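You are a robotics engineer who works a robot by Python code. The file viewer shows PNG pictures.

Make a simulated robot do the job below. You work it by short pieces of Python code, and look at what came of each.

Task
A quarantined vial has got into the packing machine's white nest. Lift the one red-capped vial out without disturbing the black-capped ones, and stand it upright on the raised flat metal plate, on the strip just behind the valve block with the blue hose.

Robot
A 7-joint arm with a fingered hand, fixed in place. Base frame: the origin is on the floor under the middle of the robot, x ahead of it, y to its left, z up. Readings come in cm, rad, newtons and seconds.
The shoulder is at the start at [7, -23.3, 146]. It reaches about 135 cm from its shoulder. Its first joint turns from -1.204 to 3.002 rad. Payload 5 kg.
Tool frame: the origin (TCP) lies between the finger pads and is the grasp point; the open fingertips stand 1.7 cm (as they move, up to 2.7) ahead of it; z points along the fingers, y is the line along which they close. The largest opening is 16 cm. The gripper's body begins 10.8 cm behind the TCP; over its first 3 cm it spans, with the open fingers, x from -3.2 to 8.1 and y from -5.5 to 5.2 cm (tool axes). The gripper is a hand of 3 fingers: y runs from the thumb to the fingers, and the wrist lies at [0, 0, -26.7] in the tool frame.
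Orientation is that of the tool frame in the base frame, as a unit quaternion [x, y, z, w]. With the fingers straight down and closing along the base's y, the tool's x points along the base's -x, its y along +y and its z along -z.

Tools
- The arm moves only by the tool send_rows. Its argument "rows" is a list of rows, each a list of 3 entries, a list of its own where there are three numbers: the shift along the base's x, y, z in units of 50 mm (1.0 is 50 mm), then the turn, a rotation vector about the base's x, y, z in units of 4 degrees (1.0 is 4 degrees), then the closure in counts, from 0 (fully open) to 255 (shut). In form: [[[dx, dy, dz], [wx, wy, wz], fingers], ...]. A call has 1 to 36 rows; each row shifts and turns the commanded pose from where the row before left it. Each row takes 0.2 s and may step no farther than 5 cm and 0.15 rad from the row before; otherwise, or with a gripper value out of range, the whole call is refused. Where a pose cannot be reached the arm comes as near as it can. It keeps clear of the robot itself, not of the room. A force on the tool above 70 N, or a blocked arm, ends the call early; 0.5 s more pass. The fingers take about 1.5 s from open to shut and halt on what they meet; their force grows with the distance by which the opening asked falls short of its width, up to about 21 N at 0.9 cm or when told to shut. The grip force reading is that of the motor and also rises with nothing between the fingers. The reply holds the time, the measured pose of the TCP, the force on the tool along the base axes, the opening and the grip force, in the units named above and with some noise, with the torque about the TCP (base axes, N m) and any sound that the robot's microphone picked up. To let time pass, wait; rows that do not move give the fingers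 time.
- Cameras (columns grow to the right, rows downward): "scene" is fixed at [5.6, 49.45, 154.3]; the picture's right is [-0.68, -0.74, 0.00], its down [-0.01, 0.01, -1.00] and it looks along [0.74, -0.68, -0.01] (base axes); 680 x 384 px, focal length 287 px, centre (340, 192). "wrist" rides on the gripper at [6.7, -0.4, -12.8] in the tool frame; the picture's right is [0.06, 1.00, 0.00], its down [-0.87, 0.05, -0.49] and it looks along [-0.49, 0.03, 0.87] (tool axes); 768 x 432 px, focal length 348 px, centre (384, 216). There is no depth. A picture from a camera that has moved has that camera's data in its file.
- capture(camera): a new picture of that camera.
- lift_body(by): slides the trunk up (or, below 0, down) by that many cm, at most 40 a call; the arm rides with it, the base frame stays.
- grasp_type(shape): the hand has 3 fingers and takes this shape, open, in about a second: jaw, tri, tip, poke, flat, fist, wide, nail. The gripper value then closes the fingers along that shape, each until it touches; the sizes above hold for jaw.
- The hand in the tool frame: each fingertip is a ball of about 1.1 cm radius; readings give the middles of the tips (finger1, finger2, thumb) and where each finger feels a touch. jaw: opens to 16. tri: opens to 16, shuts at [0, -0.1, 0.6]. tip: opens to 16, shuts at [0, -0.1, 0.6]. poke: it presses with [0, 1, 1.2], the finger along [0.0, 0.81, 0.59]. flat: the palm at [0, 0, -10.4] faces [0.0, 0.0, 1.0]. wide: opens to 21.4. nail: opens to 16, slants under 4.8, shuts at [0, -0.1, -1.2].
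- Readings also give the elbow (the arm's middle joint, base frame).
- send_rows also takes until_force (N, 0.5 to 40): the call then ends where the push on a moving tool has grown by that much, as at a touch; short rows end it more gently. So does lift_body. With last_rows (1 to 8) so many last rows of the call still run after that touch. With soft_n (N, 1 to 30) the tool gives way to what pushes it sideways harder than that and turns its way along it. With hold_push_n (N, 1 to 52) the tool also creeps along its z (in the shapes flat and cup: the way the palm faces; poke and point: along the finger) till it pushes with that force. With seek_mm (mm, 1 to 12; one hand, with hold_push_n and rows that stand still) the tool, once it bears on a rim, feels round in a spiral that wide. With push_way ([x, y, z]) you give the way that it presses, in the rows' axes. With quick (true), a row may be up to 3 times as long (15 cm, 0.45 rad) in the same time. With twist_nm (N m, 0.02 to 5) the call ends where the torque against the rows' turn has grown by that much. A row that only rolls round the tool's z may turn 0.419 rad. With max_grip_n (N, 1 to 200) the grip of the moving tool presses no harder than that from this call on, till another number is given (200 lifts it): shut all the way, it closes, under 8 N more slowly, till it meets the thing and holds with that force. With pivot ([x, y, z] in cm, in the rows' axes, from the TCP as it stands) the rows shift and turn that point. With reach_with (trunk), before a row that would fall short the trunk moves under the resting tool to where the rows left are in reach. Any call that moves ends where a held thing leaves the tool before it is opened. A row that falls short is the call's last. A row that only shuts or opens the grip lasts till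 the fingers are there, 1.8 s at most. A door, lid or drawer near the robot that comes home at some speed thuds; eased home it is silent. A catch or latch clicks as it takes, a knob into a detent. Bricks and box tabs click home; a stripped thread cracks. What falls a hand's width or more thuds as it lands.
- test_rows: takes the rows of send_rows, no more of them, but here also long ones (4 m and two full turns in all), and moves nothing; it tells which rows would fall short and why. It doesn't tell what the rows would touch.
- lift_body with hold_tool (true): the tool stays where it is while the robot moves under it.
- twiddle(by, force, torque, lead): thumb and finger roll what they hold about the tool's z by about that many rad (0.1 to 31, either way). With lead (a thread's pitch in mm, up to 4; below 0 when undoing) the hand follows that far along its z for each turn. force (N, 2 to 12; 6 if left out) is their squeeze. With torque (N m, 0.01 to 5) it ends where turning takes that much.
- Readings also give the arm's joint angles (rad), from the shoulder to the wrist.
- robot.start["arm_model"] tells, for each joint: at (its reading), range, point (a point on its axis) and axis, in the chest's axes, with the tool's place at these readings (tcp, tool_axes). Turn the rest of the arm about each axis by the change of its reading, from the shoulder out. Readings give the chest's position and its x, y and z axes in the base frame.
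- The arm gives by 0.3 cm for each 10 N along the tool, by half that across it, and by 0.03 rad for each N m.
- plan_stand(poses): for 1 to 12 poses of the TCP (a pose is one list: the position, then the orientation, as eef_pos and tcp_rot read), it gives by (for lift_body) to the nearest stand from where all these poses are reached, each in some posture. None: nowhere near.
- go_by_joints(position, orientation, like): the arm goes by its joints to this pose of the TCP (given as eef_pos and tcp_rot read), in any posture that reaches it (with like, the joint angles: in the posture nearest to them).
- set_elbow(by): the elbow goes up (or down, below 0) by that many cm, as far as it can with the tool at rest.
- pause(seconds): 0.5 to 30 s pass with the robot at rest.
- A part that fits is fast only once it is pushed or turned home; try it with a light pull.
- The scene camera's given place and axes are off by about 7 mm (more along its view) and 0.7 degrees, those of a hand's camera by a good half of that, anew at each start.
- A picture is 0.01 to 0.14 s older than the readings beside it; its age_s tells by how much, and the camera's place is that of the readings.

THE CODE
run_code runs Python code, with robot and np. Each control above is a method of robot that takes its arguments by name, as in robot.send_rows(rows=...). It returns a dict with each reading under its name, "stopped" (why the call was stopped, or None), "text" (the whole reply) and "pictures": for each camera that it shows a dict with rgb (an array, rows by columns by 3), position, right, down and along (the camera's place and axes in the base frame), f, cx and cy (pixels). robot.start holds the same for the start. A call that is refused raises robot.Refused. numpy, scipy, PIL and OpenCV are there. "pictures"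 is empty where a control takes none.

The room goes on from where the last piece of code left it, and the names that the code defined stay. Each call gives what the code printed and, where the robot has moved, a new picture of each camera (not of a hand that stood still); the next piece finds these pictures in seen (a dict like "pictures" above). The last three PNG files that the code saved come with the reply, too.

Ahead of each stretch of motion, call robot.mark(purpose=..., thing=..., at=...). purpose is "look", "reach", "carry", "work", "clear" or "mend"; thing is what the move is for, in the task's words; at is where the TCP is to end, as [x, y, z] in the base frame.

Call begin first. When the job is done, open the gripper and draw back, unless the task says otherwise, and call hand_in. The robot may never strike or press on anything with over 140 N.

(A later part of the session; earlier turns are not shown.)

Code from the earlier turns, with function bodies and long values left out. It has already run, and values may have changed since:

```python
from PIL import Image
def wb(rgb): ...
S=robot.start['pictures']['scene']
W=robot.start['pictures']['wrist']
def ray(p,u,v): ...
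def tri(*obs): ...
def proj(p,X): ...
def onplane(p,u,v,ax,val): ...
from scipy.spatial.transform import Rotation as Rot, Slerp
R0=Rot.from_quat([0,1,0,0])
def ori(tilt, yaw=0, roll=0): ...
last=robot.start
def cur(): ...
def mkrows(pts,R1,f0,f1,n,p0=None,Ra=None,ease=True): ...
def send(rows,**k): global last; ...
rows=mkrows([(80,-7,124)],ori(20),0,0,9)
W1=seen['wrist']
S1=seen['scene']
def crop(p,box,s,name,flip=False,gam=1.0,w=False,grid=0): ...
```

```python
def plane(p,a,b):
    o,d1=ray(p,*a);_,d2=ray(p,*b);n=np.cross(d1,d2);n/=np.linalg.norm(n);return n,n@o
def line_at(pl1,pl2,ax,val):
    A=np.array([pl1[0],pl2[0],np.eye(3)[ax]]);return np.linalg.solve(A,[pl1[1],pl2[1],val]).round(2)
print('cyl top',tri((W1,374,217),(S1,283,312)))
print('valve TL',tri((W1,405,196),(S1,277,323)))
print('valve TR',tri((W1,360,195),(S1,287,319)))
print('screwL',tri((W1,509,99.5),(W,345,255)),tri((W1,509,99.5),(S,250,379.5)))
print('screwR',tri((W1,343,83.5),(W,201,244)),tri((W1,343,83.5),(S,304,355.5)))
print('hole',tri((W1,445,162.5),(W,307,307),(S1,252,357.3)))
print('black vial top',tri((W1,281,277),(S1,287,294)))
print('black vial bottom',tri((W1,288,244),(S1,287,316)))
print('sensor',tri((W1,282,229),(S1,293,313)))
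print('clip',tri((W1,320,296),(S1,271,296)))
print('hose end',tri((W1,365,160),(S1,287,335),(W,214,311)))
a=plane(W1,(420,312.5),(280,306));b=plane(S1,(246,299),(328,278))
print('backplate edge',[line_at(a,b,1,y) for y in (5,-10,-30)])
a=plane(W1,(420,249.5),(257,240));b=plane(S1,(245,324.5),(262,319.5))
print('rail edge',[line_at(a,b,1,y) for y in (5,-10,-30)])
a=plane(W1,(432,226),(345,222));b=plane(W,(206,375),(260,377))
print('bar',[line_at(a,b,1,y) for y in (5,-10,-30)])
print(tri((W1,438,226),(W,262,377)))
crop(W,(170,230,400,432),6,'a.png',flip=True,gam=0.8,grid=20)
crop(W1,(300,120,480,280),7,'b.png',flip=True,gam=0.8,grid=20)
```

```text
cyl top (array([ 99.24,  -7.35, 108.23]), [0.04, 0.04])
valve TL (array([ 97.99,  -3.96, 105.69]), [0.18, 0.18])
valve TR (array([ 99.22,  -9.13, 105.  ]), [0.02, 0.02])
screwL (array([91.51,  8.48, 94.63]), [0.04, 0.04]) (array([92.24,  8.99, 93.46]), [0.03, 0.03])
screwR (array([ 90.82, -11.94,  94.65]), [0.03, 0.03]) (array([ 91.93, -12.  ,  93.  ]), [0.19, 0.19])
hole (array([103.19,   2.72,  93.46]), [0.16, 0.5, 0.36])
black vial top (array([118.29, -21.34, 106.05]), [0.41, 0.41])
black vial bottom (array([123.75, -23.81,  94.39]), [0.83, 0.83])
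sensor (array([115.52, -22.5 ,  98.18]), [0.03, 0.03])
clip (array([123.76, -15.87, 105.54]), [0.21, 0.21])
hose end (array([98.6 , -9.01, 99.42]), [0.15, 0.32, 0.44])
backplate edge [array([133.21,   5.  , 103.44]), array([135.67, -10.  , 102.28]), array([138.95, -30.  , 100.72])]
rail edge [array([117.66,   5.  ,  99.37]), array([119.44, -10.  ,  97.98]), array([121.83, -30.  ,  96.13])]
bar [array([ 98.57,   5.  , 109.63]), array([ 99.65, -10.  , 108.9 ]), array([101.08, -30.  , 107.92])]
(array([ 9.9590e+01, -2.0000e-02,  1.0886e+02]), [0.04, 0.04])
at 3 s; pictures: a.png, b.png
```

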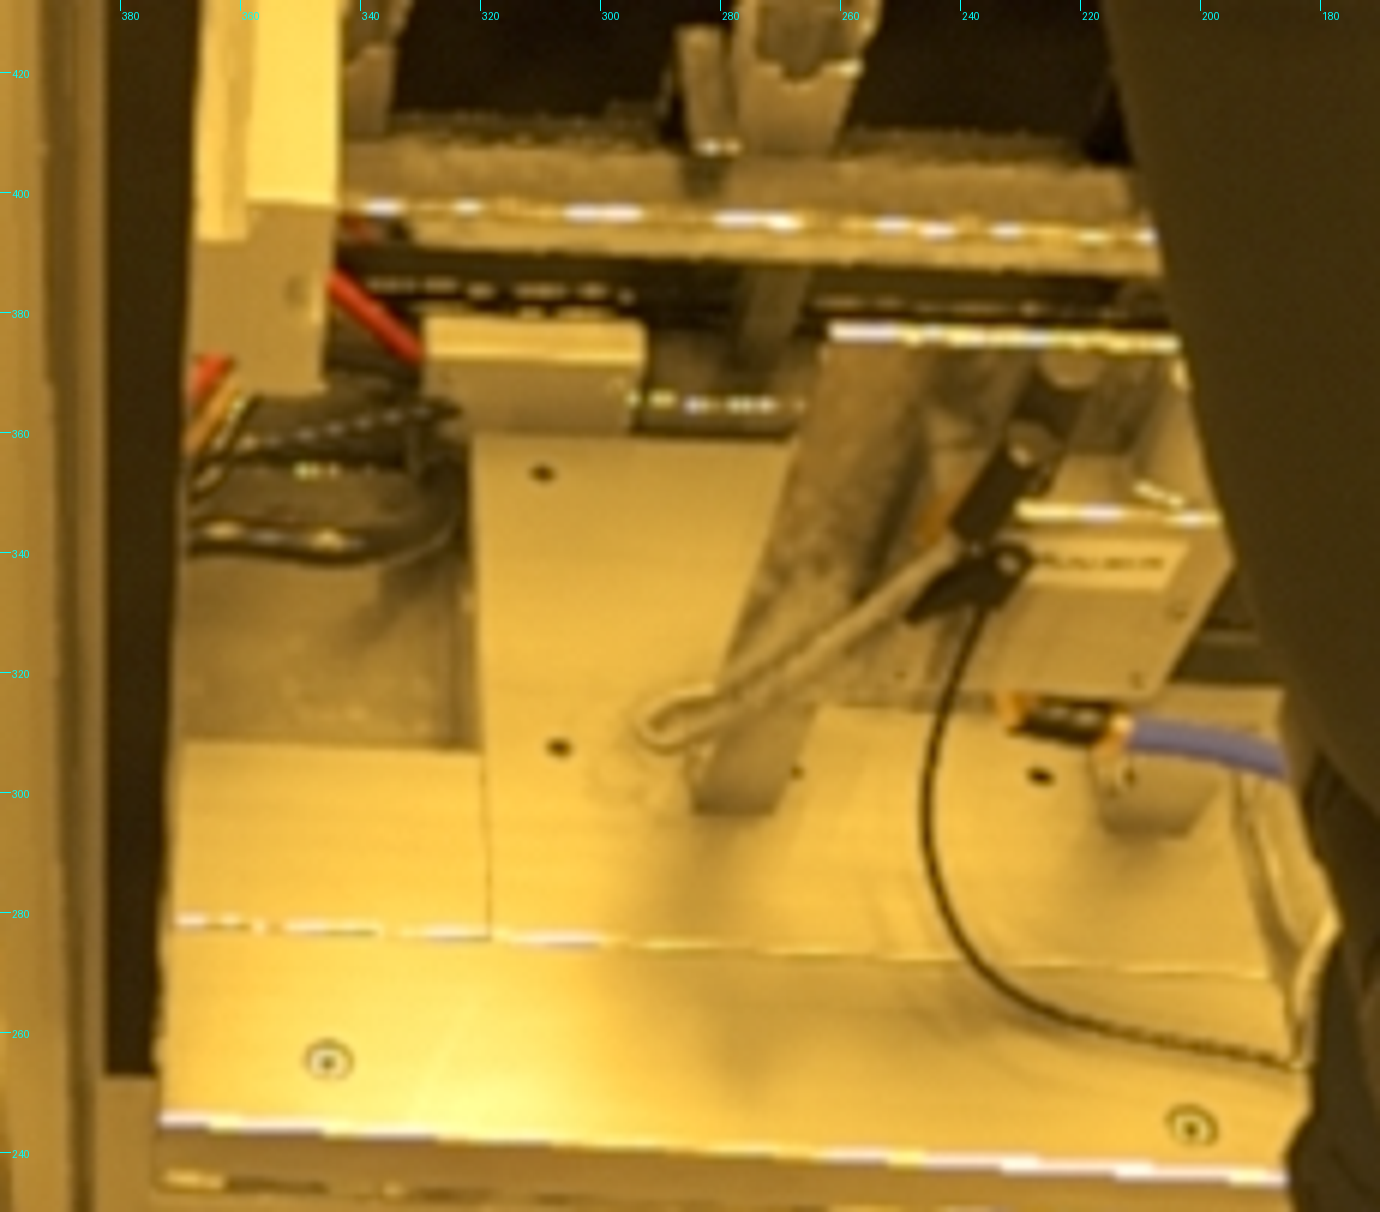

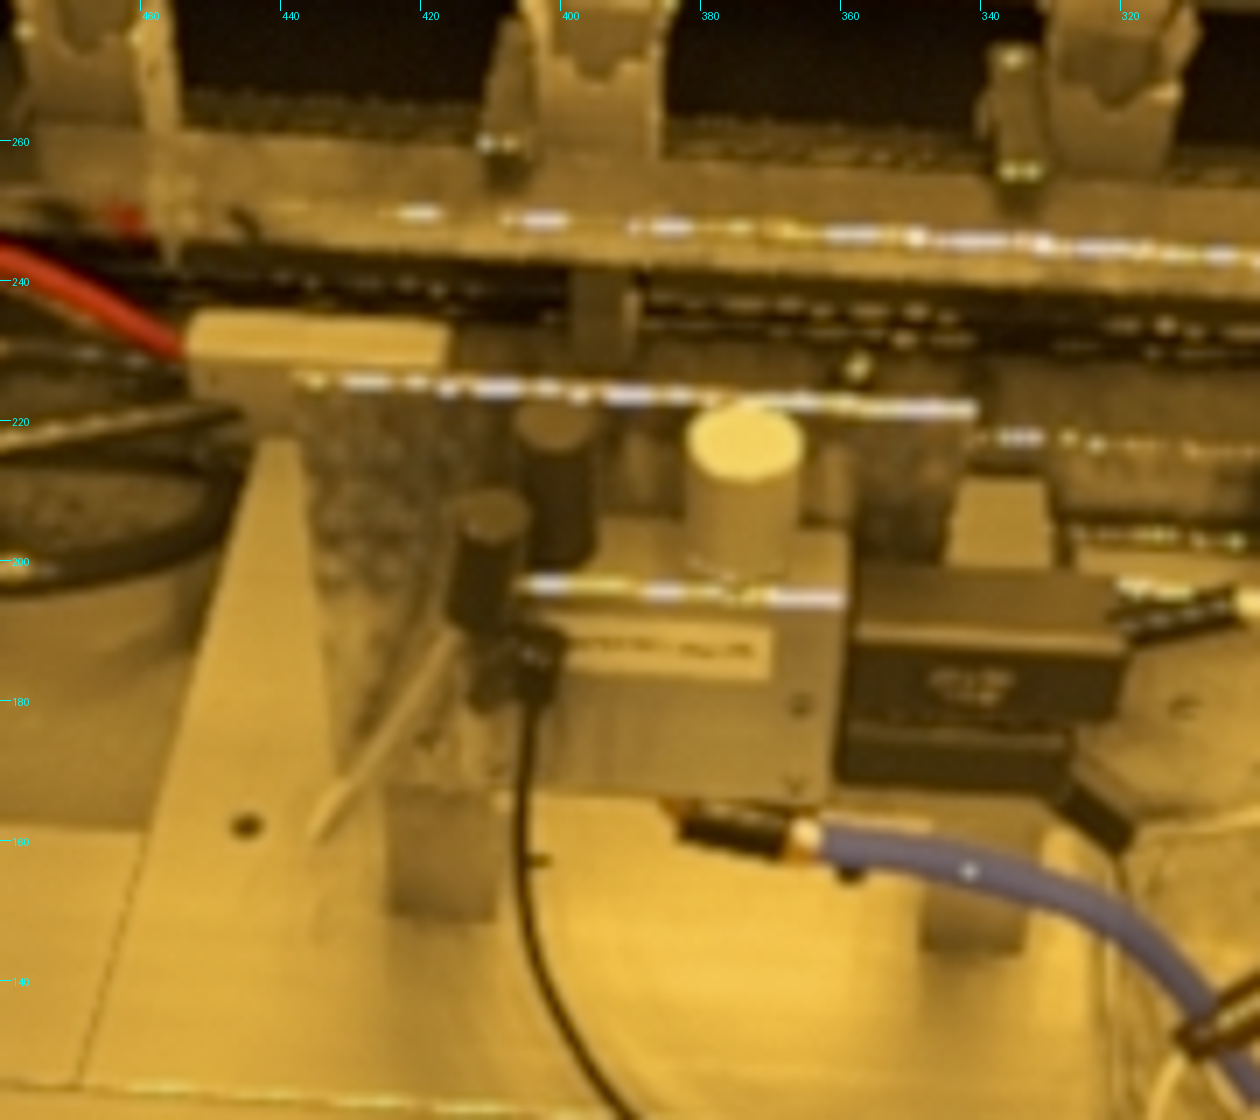

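```python
rows=mkrows([(88,-25,121)],ori(20),0,0,8)
print(robot.test_rows(rows=rows)['text'])
robot.mark(purpose='reach',thing='red-capped vial',at=[88,-25,121])
r=send(rows)
```

```text
every row is in reach
fingertips at the last pose, as now bent (base frame): [[87.0, -15.9, 119.8], [89.8, -15.9, 120.9], [88.4, -34.1, 120.4]]
time: 5.1
eef_pos: [88.12, -25.05, 121.0]
tcp_rot: [0.0, 0.985, 0.004, 0.174]
ft_force: [0.0, -0.1, 0.4]
wrist_torque: [0.04, 0.01, 0.03]
gripper_width: 15.99
finger_force: 0.0
shape: jaw
fingertips: [[1.54, 9.02, 0.57], [-1.54, 8.98, 0.62], [-0.03, -9.25, 0.48]]
joint angles: [2.087, 0.665, -2.159, 1.787, -1.066, 0.026, 1.089]
elbow: [48.25, -55.55, 167.19]
joints allow a turn about the tool's z of: [1.92, -4.189]
trunk travel left (down, up): [-85.0, 9.0]
chest position: [0.75, -0.65, 145.91]
chest axes: [[1.0, 0.0, -0.0047], [0.0, 1.0, 0.0044], [0.0047, -0.0044, 1.0]]
at 5 s; pictures: scene, wrist
```

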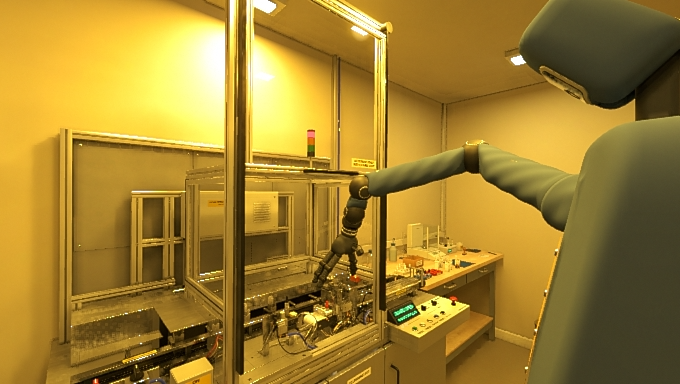

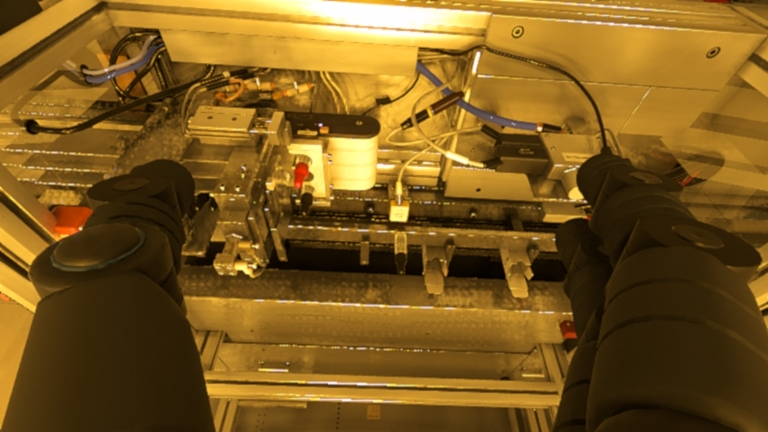

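```python
W2=seen['wrist'];S2=seen['scene']
print({a:b for a,b in W2.items() if a!='rgb'})
crop(W2,(190,90,400,290),6,'a.png',flip=True,gam=0.8,grid=10)
crop(W2,(380,90,620,310),5.5,'b.png',flip=True,gam=0.8,grid=20)
crop(W2,(0,0,768,432),2,'c.png',flip=True,gam=0.8,grid=50)
```

```text
{'position': array([ 77.43, -25.46, 130.69]), 'right': array([-0.0597,  0.9981, -0.0133]), 'down': array([0.6483, 0.049 , 0.7599]), 'along': array([ 0.759 ,  0.0368, -0.6499]), 'f': 348.3, 'cx': 384.0, 'cy': 216.0, 'age_s': 0.02}
at 5 s; pictures: a.png, b.png, c.png
```

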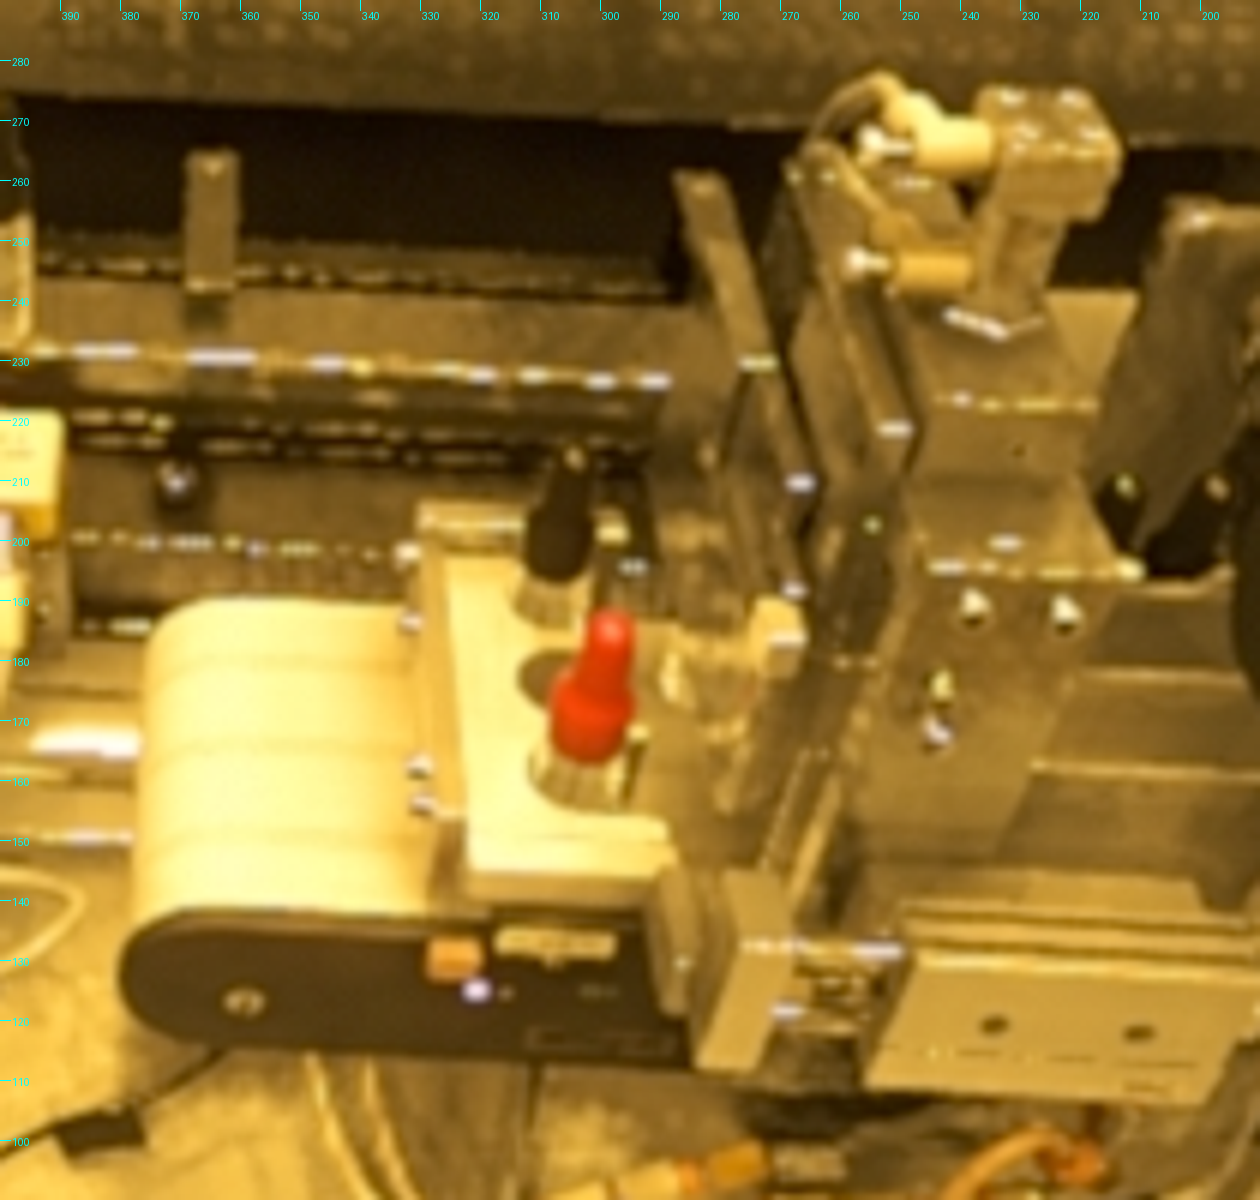

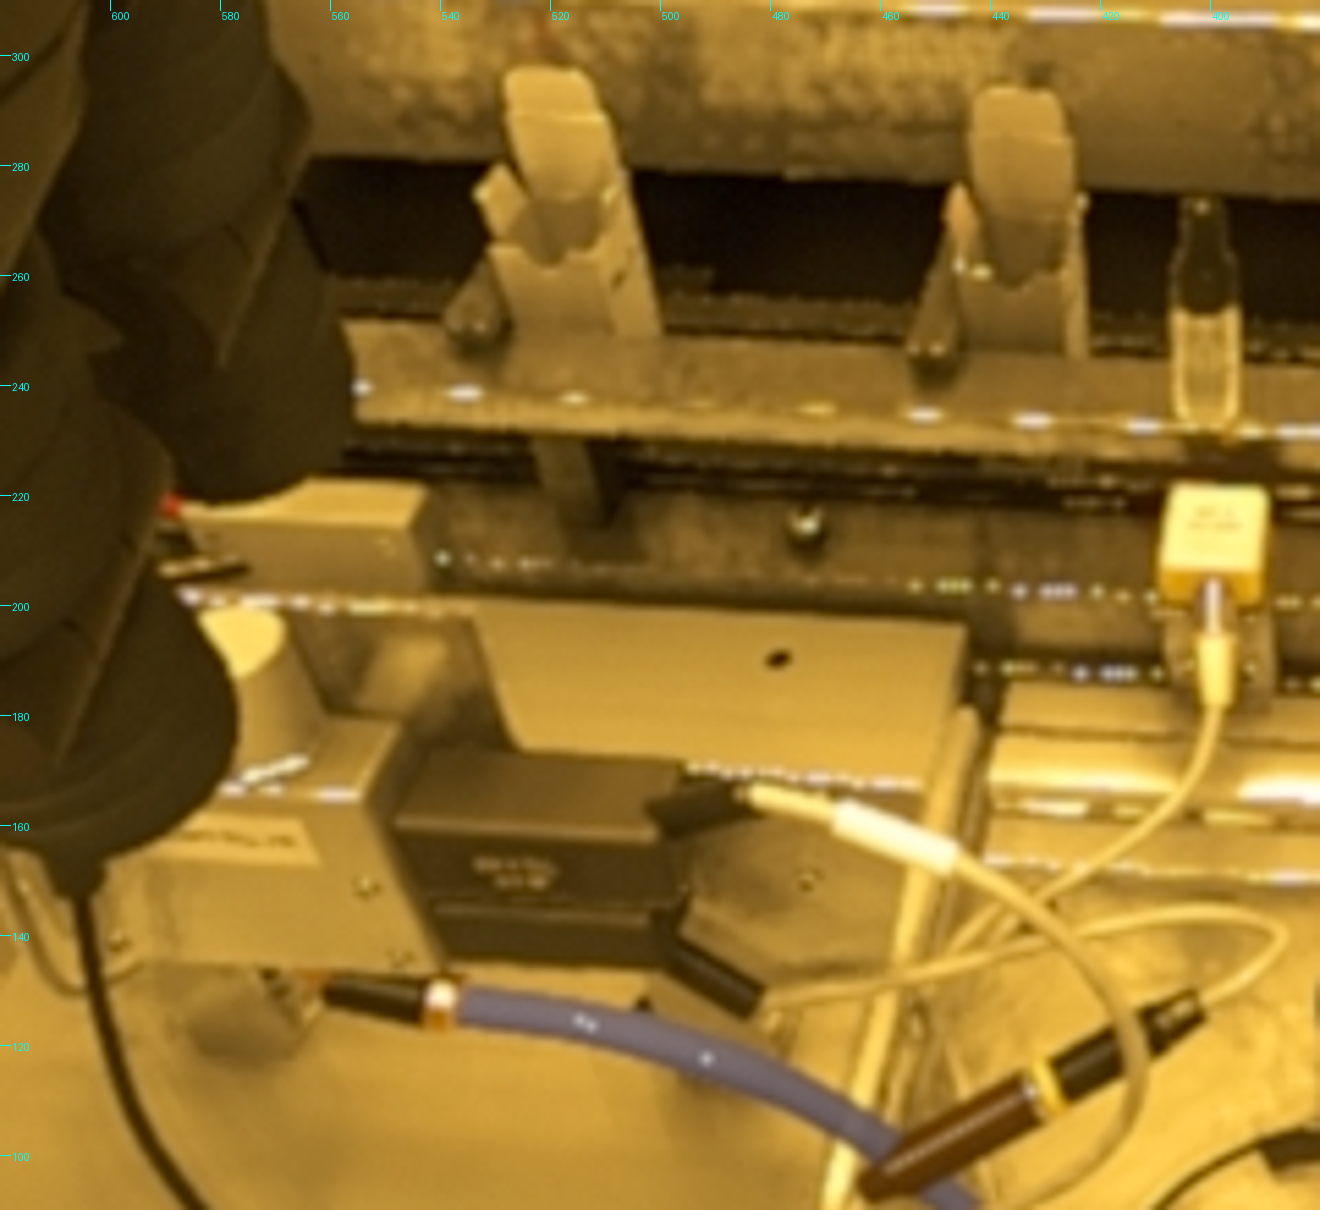

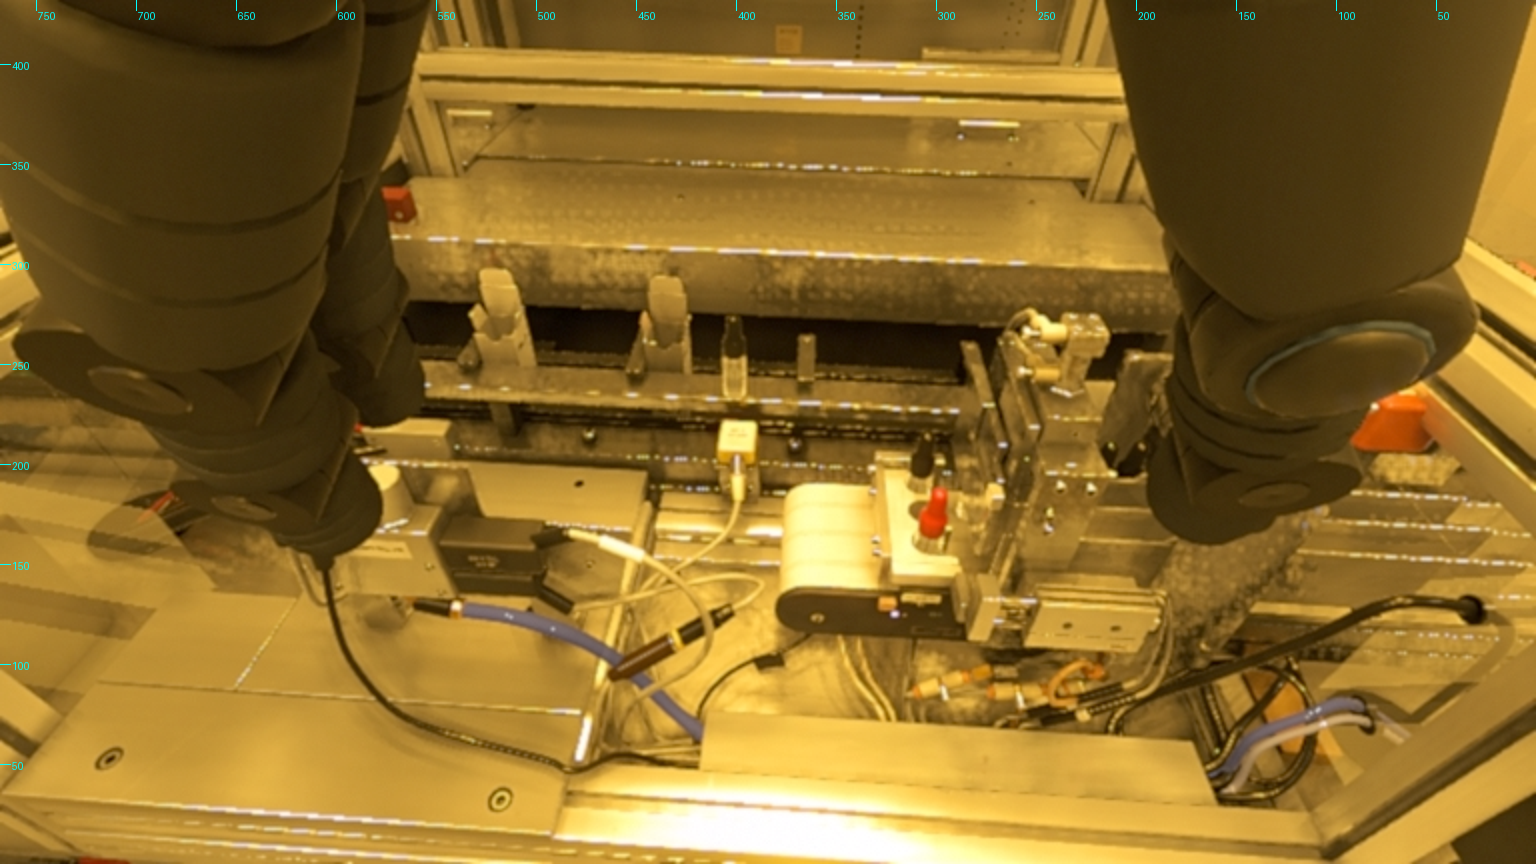

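```python
print('red top',tri((W2,298.5,186),(S1,327,301)),tri((W2,298.5,186),(W,19,358)))
print('red collar bottom',tri((W2,302,166),(S1,326.7,307.5)))
print('black top',tri((W2,305,214),(S1,327,301)))
print('screwR',tri((W2,517.5,32.5),(W1,343,83.5)),'screwL',tri((W2,713,53),(W1,509,99.5)),tri((W2,713,53),(W,345,255)))
print('rail vial top',tri((W2,401.5,273),(W1,281,277.5)),'bottom',tri((W2,401,235),(W1,288,246)))
print('sensor',tri((W2,399,213),(W1,282,229)))
print('ball',tri((W2,473,215),(W1,357,227.5)),tri((W2,371,210),(W1,267.5,222)))
print('cyl',tri((W2,577,194),(W1,374,217)))
print('valve TR',tri((W2,555,165.5),(W1,360,194.5)))
print('solenoid',tri((W2,496,159),(W1,319,188)),tri((W2,496,171),(W1,321,197)))
print('bracket TR',tri((W2,535,199),(W1,341,221.5)))
print('strip far corner',tri((W2,444.5,196),(W1,331,211.5)))
print('belt screw',tri((W2,359.5,123),(W1,231,154)))
print('belt led',tri((W2,320.5,125),(W1,197,155)))
print('nest screws',tri((W2,330,162),(W1,203.5,186)),tri((W2,331.5,186),(W1,212.5,205)))
print('block', tri((W2,542,222),(W1,416,234.5)))
for z in (93.5,94.2):
    print(z,[onplane(W2,u,v,2,z) for u,v in [(444.5,196),(452,167.5),(478,190.5),(494,170),(534,199)]],onplane(W,310,353.5,2,z),onplane(W,321,360,2,z),onplane(W,240,314,2,z))
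crop(W1,(20,90,280,260),5,'a.png',flip=True,gam=0.8,grid=10)
crop(W2,(270,130,340,225),13,'b.png',flip=True,gam=1.0,grid=10)
crop(S2,(300,260,380,340),13,'c.png',gam=0.8,grid=10)
```

```text
red top (array([104.52, -33.43, 103.9 ]), [0.07, 0.07]) (array([103.03, -33.07, 105.19]), [0.08, 0.08])
red collar bottom (array([104.55, -33.47, 100.85]), [0.24, 0.24])
black top (array([106.11, -33.34, 104.61]), [1.47, 1.47])
screwR (array([ 90.97, -11.95,  94.45]), [0.01, 0.01]) screwL (array([91.63,  8.56, 94.49]), [0.0, 0.0]) (array([91.57,  8.48, 94.55]), [0.03, 0.03])
rail vial top (array([116.89, -21.11, 106.55]), [0.04, 0.04]) bottom (array([116.36, -21.12, 100.83]), [0.08, 0.08])
sensor (array([112.79, -21.7 , 100.  ]), [0.2, 0.2])
ball (array([116.33, -10.17,  96.33]), [0.01, 0.01]) (array([116.38, -25.54,  96.21]), [0.06, 0.06])
cyl (array([ 98.58,  -7.33, 108.88]), [0.03, 0.03])
valve TR (array([ 97.51,  -9.05, 106.51]), [0.02, 0.02])
solenoid (array([ 98.32, -13.94, 105.06]), [0.02, 0.02]) (array([ 99.35, -13.72, 105.54]), [0.01, 0.01])
bracket TR (array([ 99.19, -10.97, 109.22]), [0.01, 0.01])
strip far corner (array([114.26, -14.72,  94.73]), [0.05, 0.05])
belt screw (array([100.85, -27.29,  96.97]), [0.05, 0.05])
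belt led (array([100.93, -31.64,  97.58]), [0.0, 0.0])
nest screws (array([103.27, -30.32, 101.05]), [0.01, 0.01]) (array([107.12, -30.37, 100.96]), [0.01, 0.01])
block (array([ 1.160e+02, -2.000e-02,  9.738e+01]), [0.04, 0.04])
93.5 [array([115.45, -14.38,  93.5 ]), array([109.65, -14.43,  93.5 ]), array([113.9 ,  -9.59,  93.5 ]), array([109.69,  -8.43,  93.5 ]), array([115.1 ,  -0.54,  93.5 ])] [114.31   2.24  93.5 ] [115.93   4.16  93.5 ] [105.32  -8.91  93.5 ]
94.2 [array([114.74, -14.59,  94.2 ]), array([109.05, -14.64,  94.2 ]), array([113.22,  -9.89,  94.2 ]), array([109.09,  -8.75,  94.2 ]), array([114.39,  -1.  ,  94.2 ])] [113.43   2.41  94.2 ] [115.03   4.29  94.2 ] [104.6   -8.55  94.2 ]
at 5 s; pictures: a.png, b.png, c.png
```

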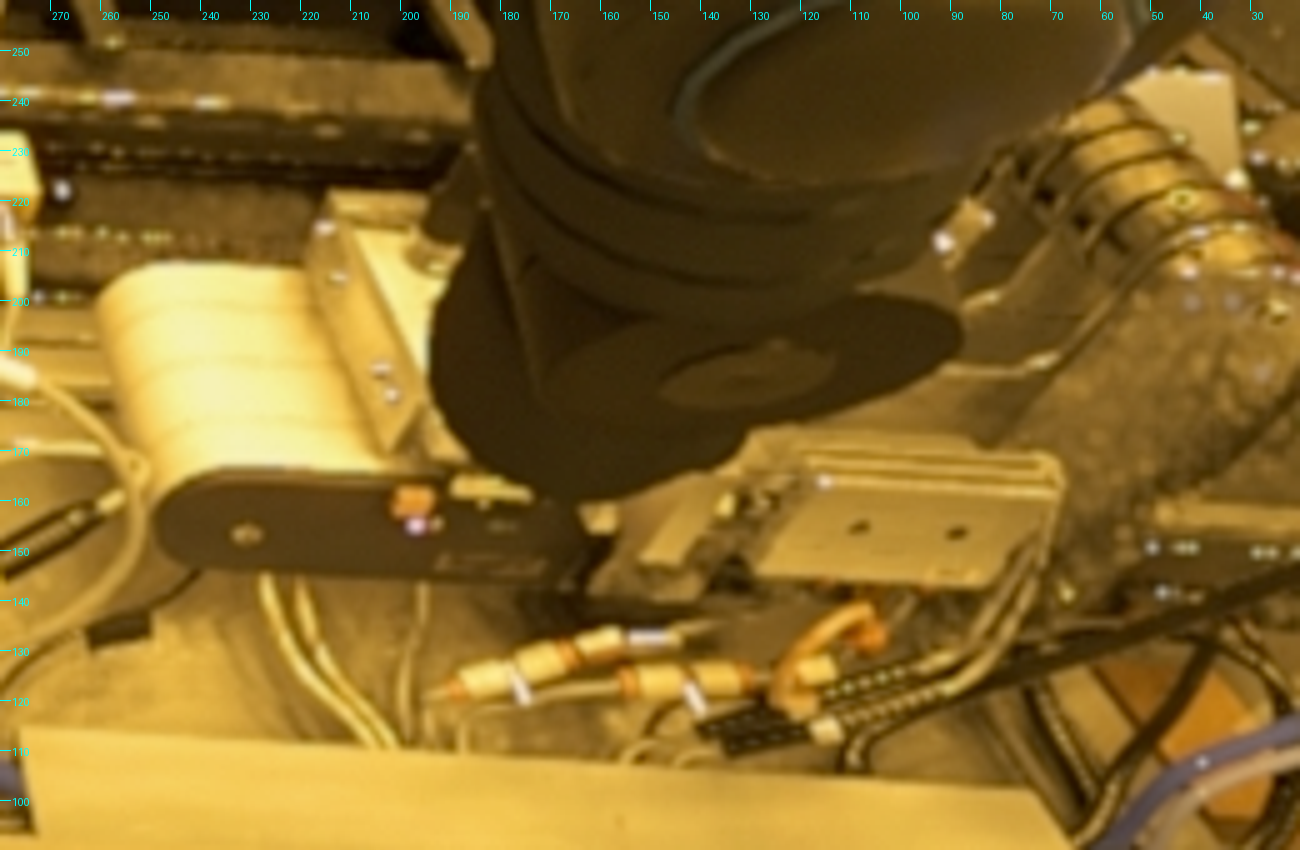

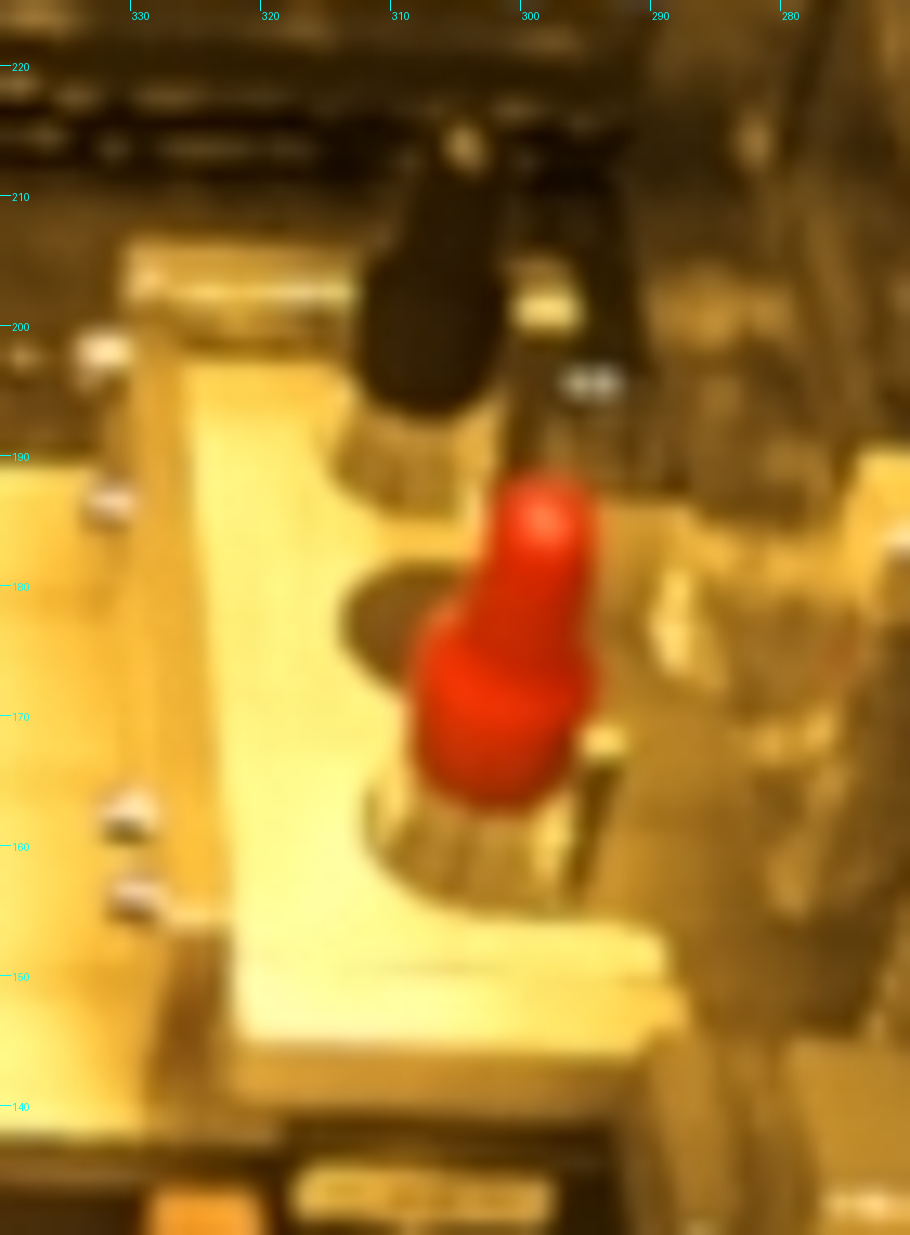

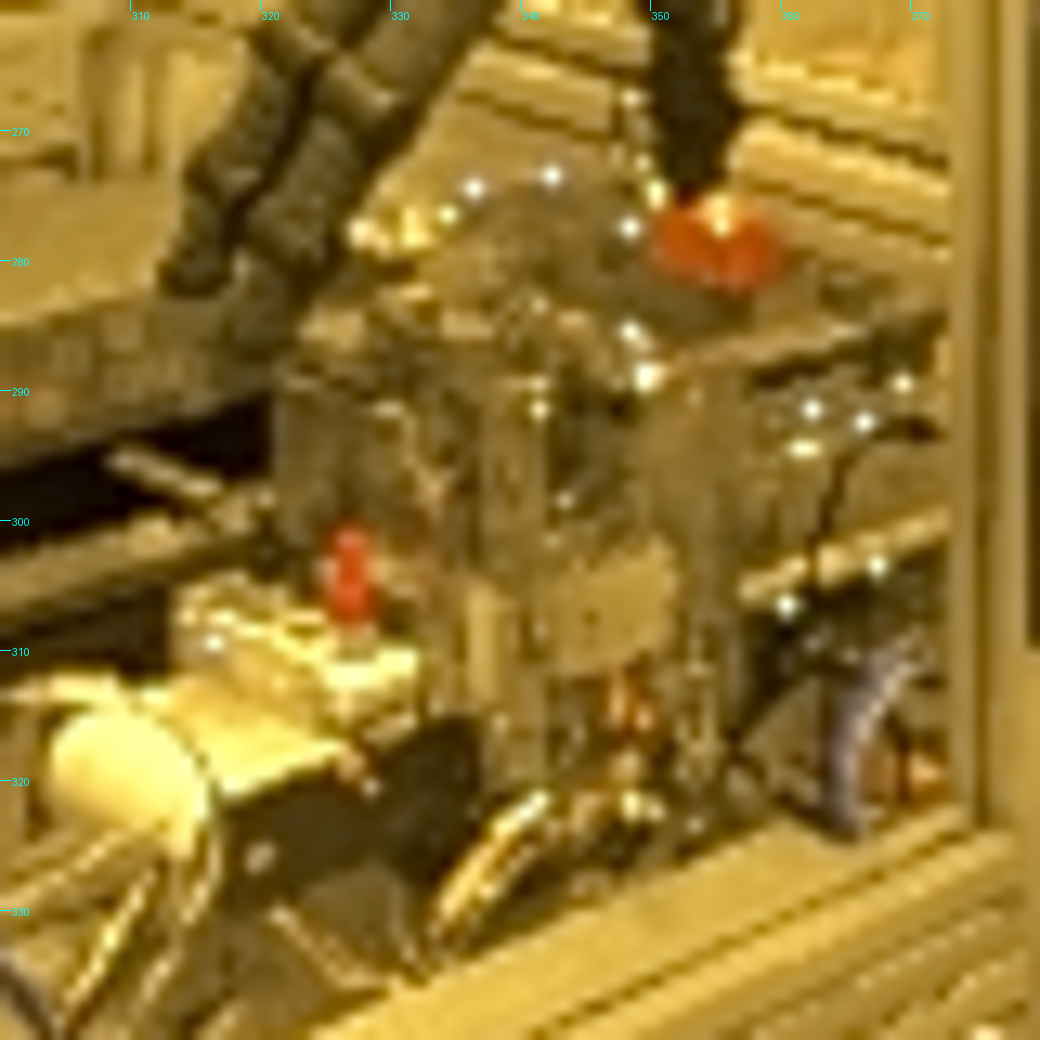

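```python
from scipy.optimize import least_squares
pairs=[((91.6,8.5,94.5),(250,379.5)),((90.95,-11.95,94.5),(304,355.5)),((98.58,-7.33,108.88),(283,312)),((100.93,-31.64,97.58),(328.5,320.5)),((100.85,-27.29,96.97),(320,325.7)),((116.89,-21.11,106.55),(287,294)),((107.12,-30.37,100.96),(316.5,309.3)),(tri((W1,445,162.5),(W,307,307))[0],(252,357.3)),((112.79,-21.7,100),(293,312.5))]
def adj(p,x):
    q=dict(p);Rr=Rot.from_rotvec(x[3:]);q['position']=p['position']+x[:3]
    for k in('right','down','along'):q[k]=Rr.apply(p[k])
    return q
def res(x):
    q=adj(S1,x);return np.r_[np.concatenate([proj(q,X)-uv for X,uv in pairs])/0.6,x[:3]/0.7,x[3:]/0.012]
sol=least_squares(res,np.zeros(6));print(sol.x.round(4),(res(sol.x)[:-6]*.6).round(1));xs=sol.x
Sc=adj(S2,xs)
print('red',tri((W2,298.5,186),(Sc,327,301.5)),tri((W2,298.5,186),(Sc,327,301.5),(W,19,358)))
print('cyl corner',tri((W2,251,132),(W1,115,163.5)),tri((W2,234,119),(W1,108,154.5)),tri((W2,210,118),(W1,88.5,153.5)))
print('bracket bottom',tri((W2,273,112),(W1,141,146.5)),tri((W2,284,112),(W1,152,147)))
for n,a,b in [('hl1',(267,209.5),(341.5,289.5)),('hl2',(268,191.5),(341.5,291.5)),('top',(254,266),(328,278)),('toptop',(231,273),(336.5,274.3)),('toptop2',(221,273),(342.5,273.5)),('ypost',(269,184),(337,305)),('hl3',(251,218.5),(341.5,283)),('hl4',(212,195),(349.5,289)),('hl5',(274,229.5),(329,291)),('plate',(285,259),(322,288))]:
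    print(n,tri((W2,*a),(Sc,*b)))
ims=[robot.capture(camera='wrist')['pictures']['wrist']['rgb'].astype(float) for i in range(6)]
W2a=dict(W2);W2a['rgb']=np.mean(ims,0).astype(np.uint8)
ims=[robot.capture(camera='scene')['pictures']['scene']['rgb'].astype(float) for i in range(6)]
Sc['rgb']=np.mean(ims,0).astype(np.uint8)
crop(W2a,(200,100,340,290),7,'a.png',flip=True,gam=0.7,grid=10)
crop(Sc,(305,265,365,330),18,'b.png',gam=0.8,grid=5)
```

```text
[ 1.2103 -0.5413  0.1515 -0.0064  0.0057 -0.0037] [-0.3 -0.3  0.2 -0.5 -0.9  0.3 -0.6  0.   0.2 -0.5  0.2  1.6  0.3 -0.2
  0.6 -0.5  0.3  0.2]
red (array([103.58, -33.23, 104.69]), [0.04, 0.04]) (array([103.26, -33.15, 104.94]), [0.1, 0.18, 0.19])
cyl corner (array([ 96.85, -36.64, 104.71]), [0.17, 0.17]) (array([ 97.25, -38.81, 102.6 ]), [0.0, 0.0]) (array([ 97.28, -41.04, 102.62]), [0.02, 0.02])
bracket bottom (array([ 96.97, -35.44, 101.32]), [0.11, 0.11]) (array([ 97.26, -34.5 , 100.87]), [0.06, 0.06])
hl1 (array([ 96.4 , -33.82, 112.71]), [1.4, 1.4])
hl2 (array([ 96.13, -33.88, 111.6 ]), [1.05, 1.05])
top (array([105.73, -35.9 , 113.76]), [0.38, 0.38])
toptop (array([100.21, -35.62, 117.21]), [0.18, 0.18])
toptop2 (array([ 95.7 , -34.52, 119.25]), [0.75, 0.75])
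ypost (array([103.33, -37.35, 103.02]), [1.55, 1.55])
hl3 (array([ 95.68, -33.91, 115.12]), [0.64, 0.64])
hl4 (array([ 96.44, -38.44, 111.63]), [1.4, 1.4])
hl5 (array([105.22, -35.33, 108.78]), [0.5, 0.5])
plate (array([109.52, -34.76, 109.3 ]), [0.6, 0.6])
at 5 s; pictures: a.png, b.png
```

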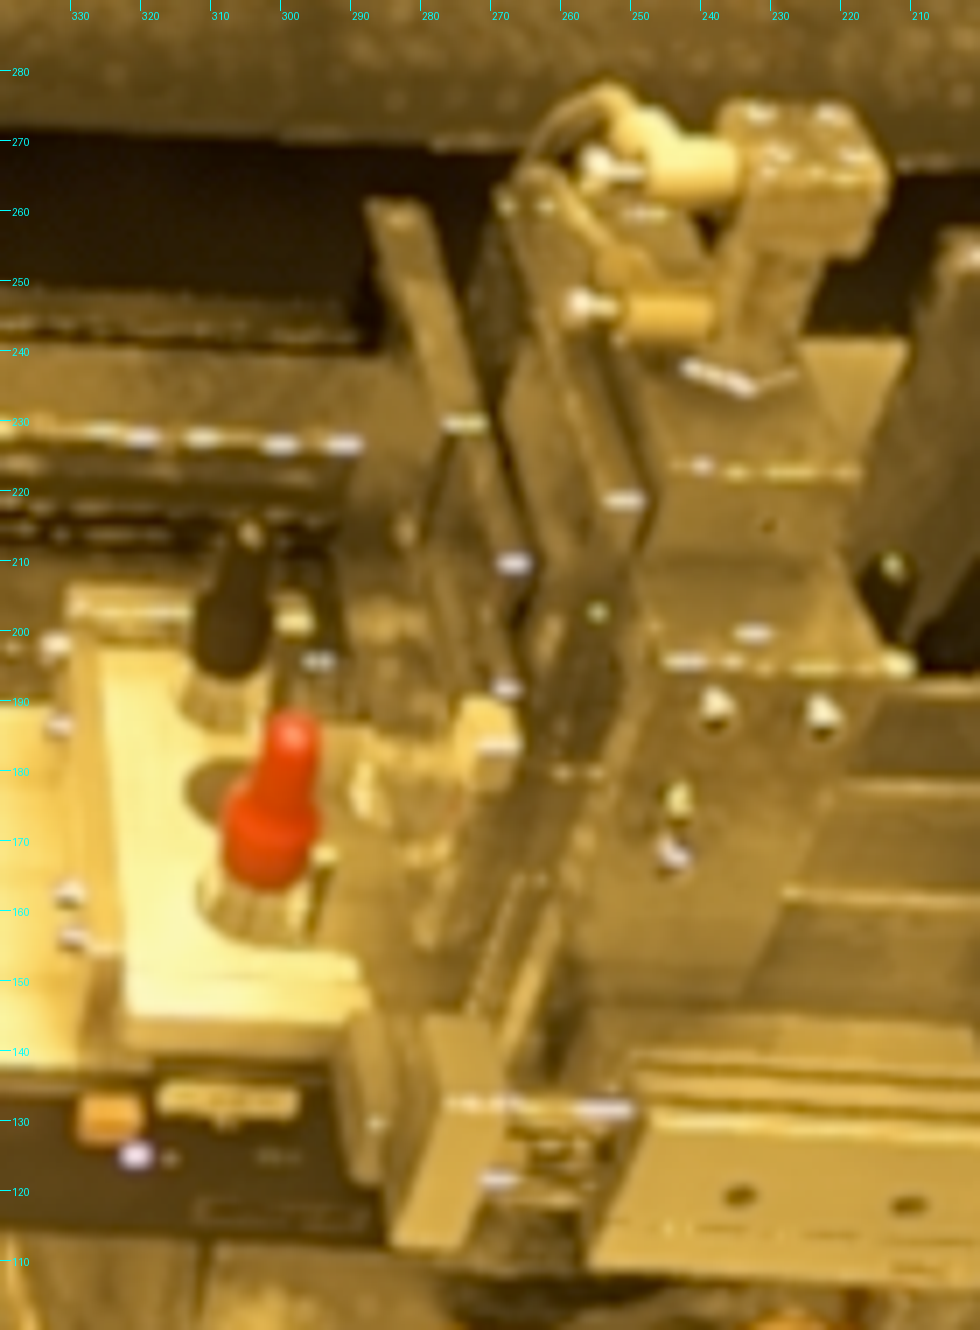

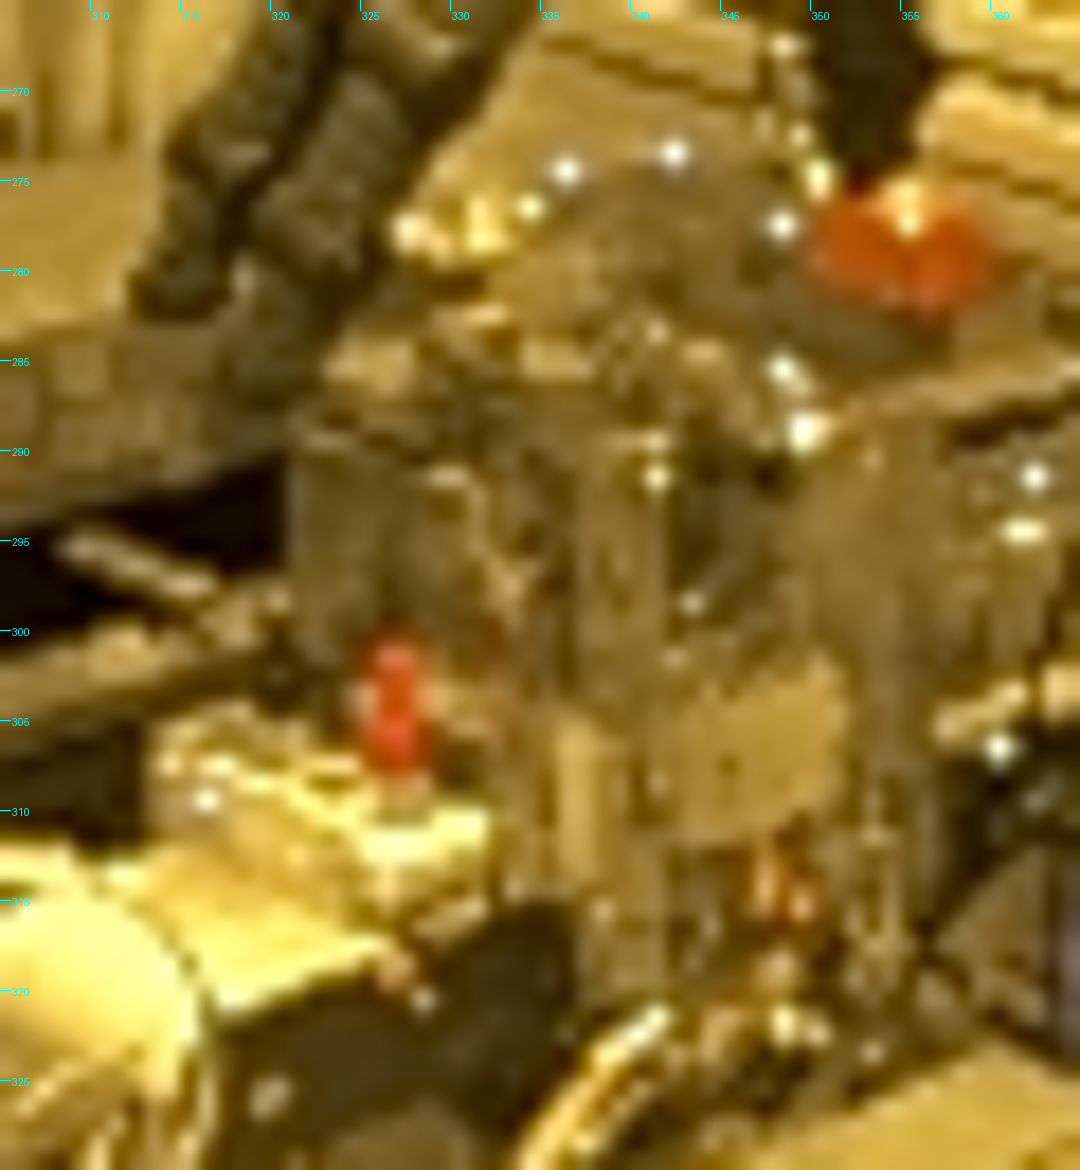

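```python
robot.mark(purpose='reach',thing='red-capped vial',at=[88,-25,121])
last=robot.grasp_type(shape='tip');print(last['text'])
```

```text
time: 6.0
eef_pos: [88.08, -25.0, 120.99]
tcp_rot: [0.001, 0.985, 0.003, 0.175]
ft_force: [0.8, -0.1, -0.5]
wrist_torque: [-0.02, 0.01, 0.0]
gripper_width: 15.99
finger_force: 0.1
shape: tip
fingertips: [[1.54, 9.02, 0.57], [-1.54, 8.98, 0.62], [-0.03, -9.25, 0.48]]
joint angles: [2.087, 0.665, -2.159, 1.789, -1.066, 0.024, 1.093]
elbow: [48.25, -55.55, 167.19]
trunk travel left (down, up): [-85.0, 9.0]
chest position: [0.59, -0.56, 146.03]
chest axes: [[1.0, 0.0, -0.0047], [0.0, 1.0, 0.004], [0.0047, -0.004, 1.0]]
at 6 s; pictures: scene, wrist
```

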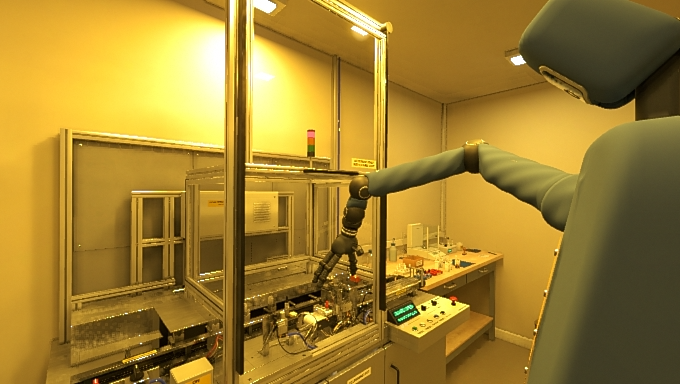

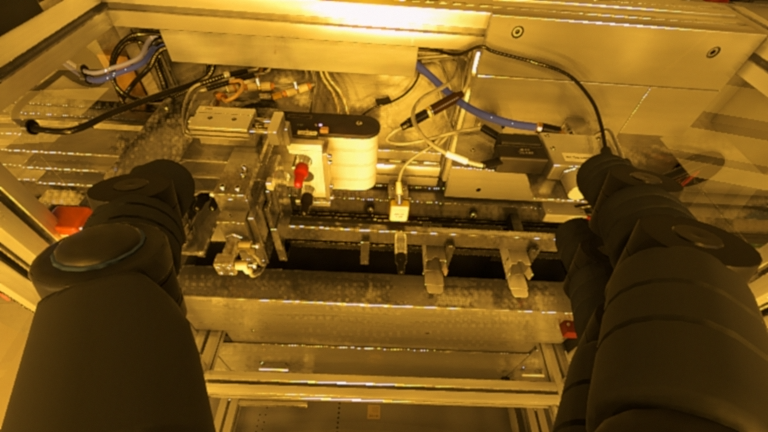

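```python
rows=mkrows([(96,-26,117)],ori(20),0,205,8)
print(robot.test_rows(rows=rows)['text'])
robot.mark(purpose='reach',thing='red-capped vial',at=[96,-26,117])
r=send(rows)
```

```text
every row is in reach
fingertips at the last pose, as now bent (base frame): [[94.9, -16.9, 115.8], [97.7, -16.9, 116.8], [96.3, -35.1, 116.5]]
time: 8.0
eef_pos: [95.98, -25.8, 116.87]
tcp_rot: [0.0, 0.985, -0.001, 0.172]
ft_force: [-0.4, -0.6, 0.5]
wrist_torque: [-0.03, 0.01, -0.03]
gripper_width: 5.82
finger_force: 0.0
shape: tip
fingertips: [[1.51, 3.41, 0.7], [-1.42, 3.32, 0.71], [-0.04, -4.8, 0.52]]
joint angles: [2.004, 0.579, -2.192, 1.567, -1.0, 0.068, 0.983]
elbow: [52.11, -51.57, 164.49]
joints allow a turn about the tool's z of: [2.094, -4.014]
trunk travel left (down, up): [-85.0, 9.0]
chest position: [0.81, -0.56, 145.94]
chest axes: [[1.0, 0.0002, -0.0052], [-0.0001, 1.0, 0.0041], [0.0052, -0.0041, 1.0]]
at 8 s; pictures: scene, wrist
```

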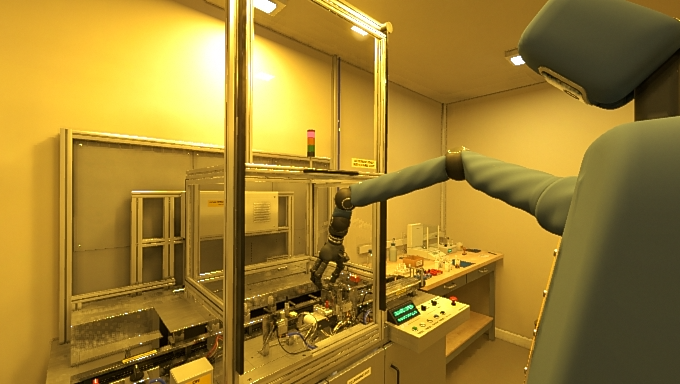

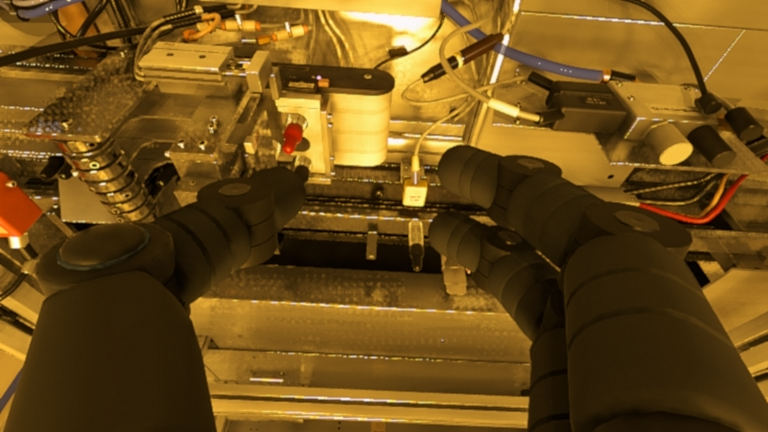

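```python
def avg(cam,n=5):
    rs=[robot.capture(camera=cam) for i in range(n)]
    p=dict(rs[-1]['pictures'][cam]);p['rgb']=np.mean([r['pictures'][cam]['rgb'].astype(float) for r in rs],0).round().astype(np.uint8)
    for k in('position','right','down','along'):p[k]=np.mean([r['pictures'][cam][k] for r in rs],0)
    return p,rs[-1]
W3f=seen['wrist']
W3,r=avg('wrist');print(r['text'])
S3,_=avg('scene');S3=adj(S3,xs)
print({a:b for a,b in W3.items() if a!='rgb'})
crop(W3,(0,0,768,432),2,'a.png',flip=True,gam=0.6,grid=50)
crop(W3,(160,30,350,210),7,'b.png',flip=True,gam=0.8,grid=10)
crop(S3,(290,170,390,330),7,'c.png',gam=0.7,grid=10)
```

```text
taken
{'position': array([ 85.26, -26.35, 126.82]), 'right': array([-0.0602,  0.9979, -0.0246]), 'down': array([0.6518, 0.0579, 0.7562]), 'along': array([ 0.756 ,  0.0294, -0.6539]), 'f': 348.3, 'cx': 384.0, 'cy': 216.0, 'age_s': 0.016}
at 8 s; pictures: a.png, b.png, c.png
```

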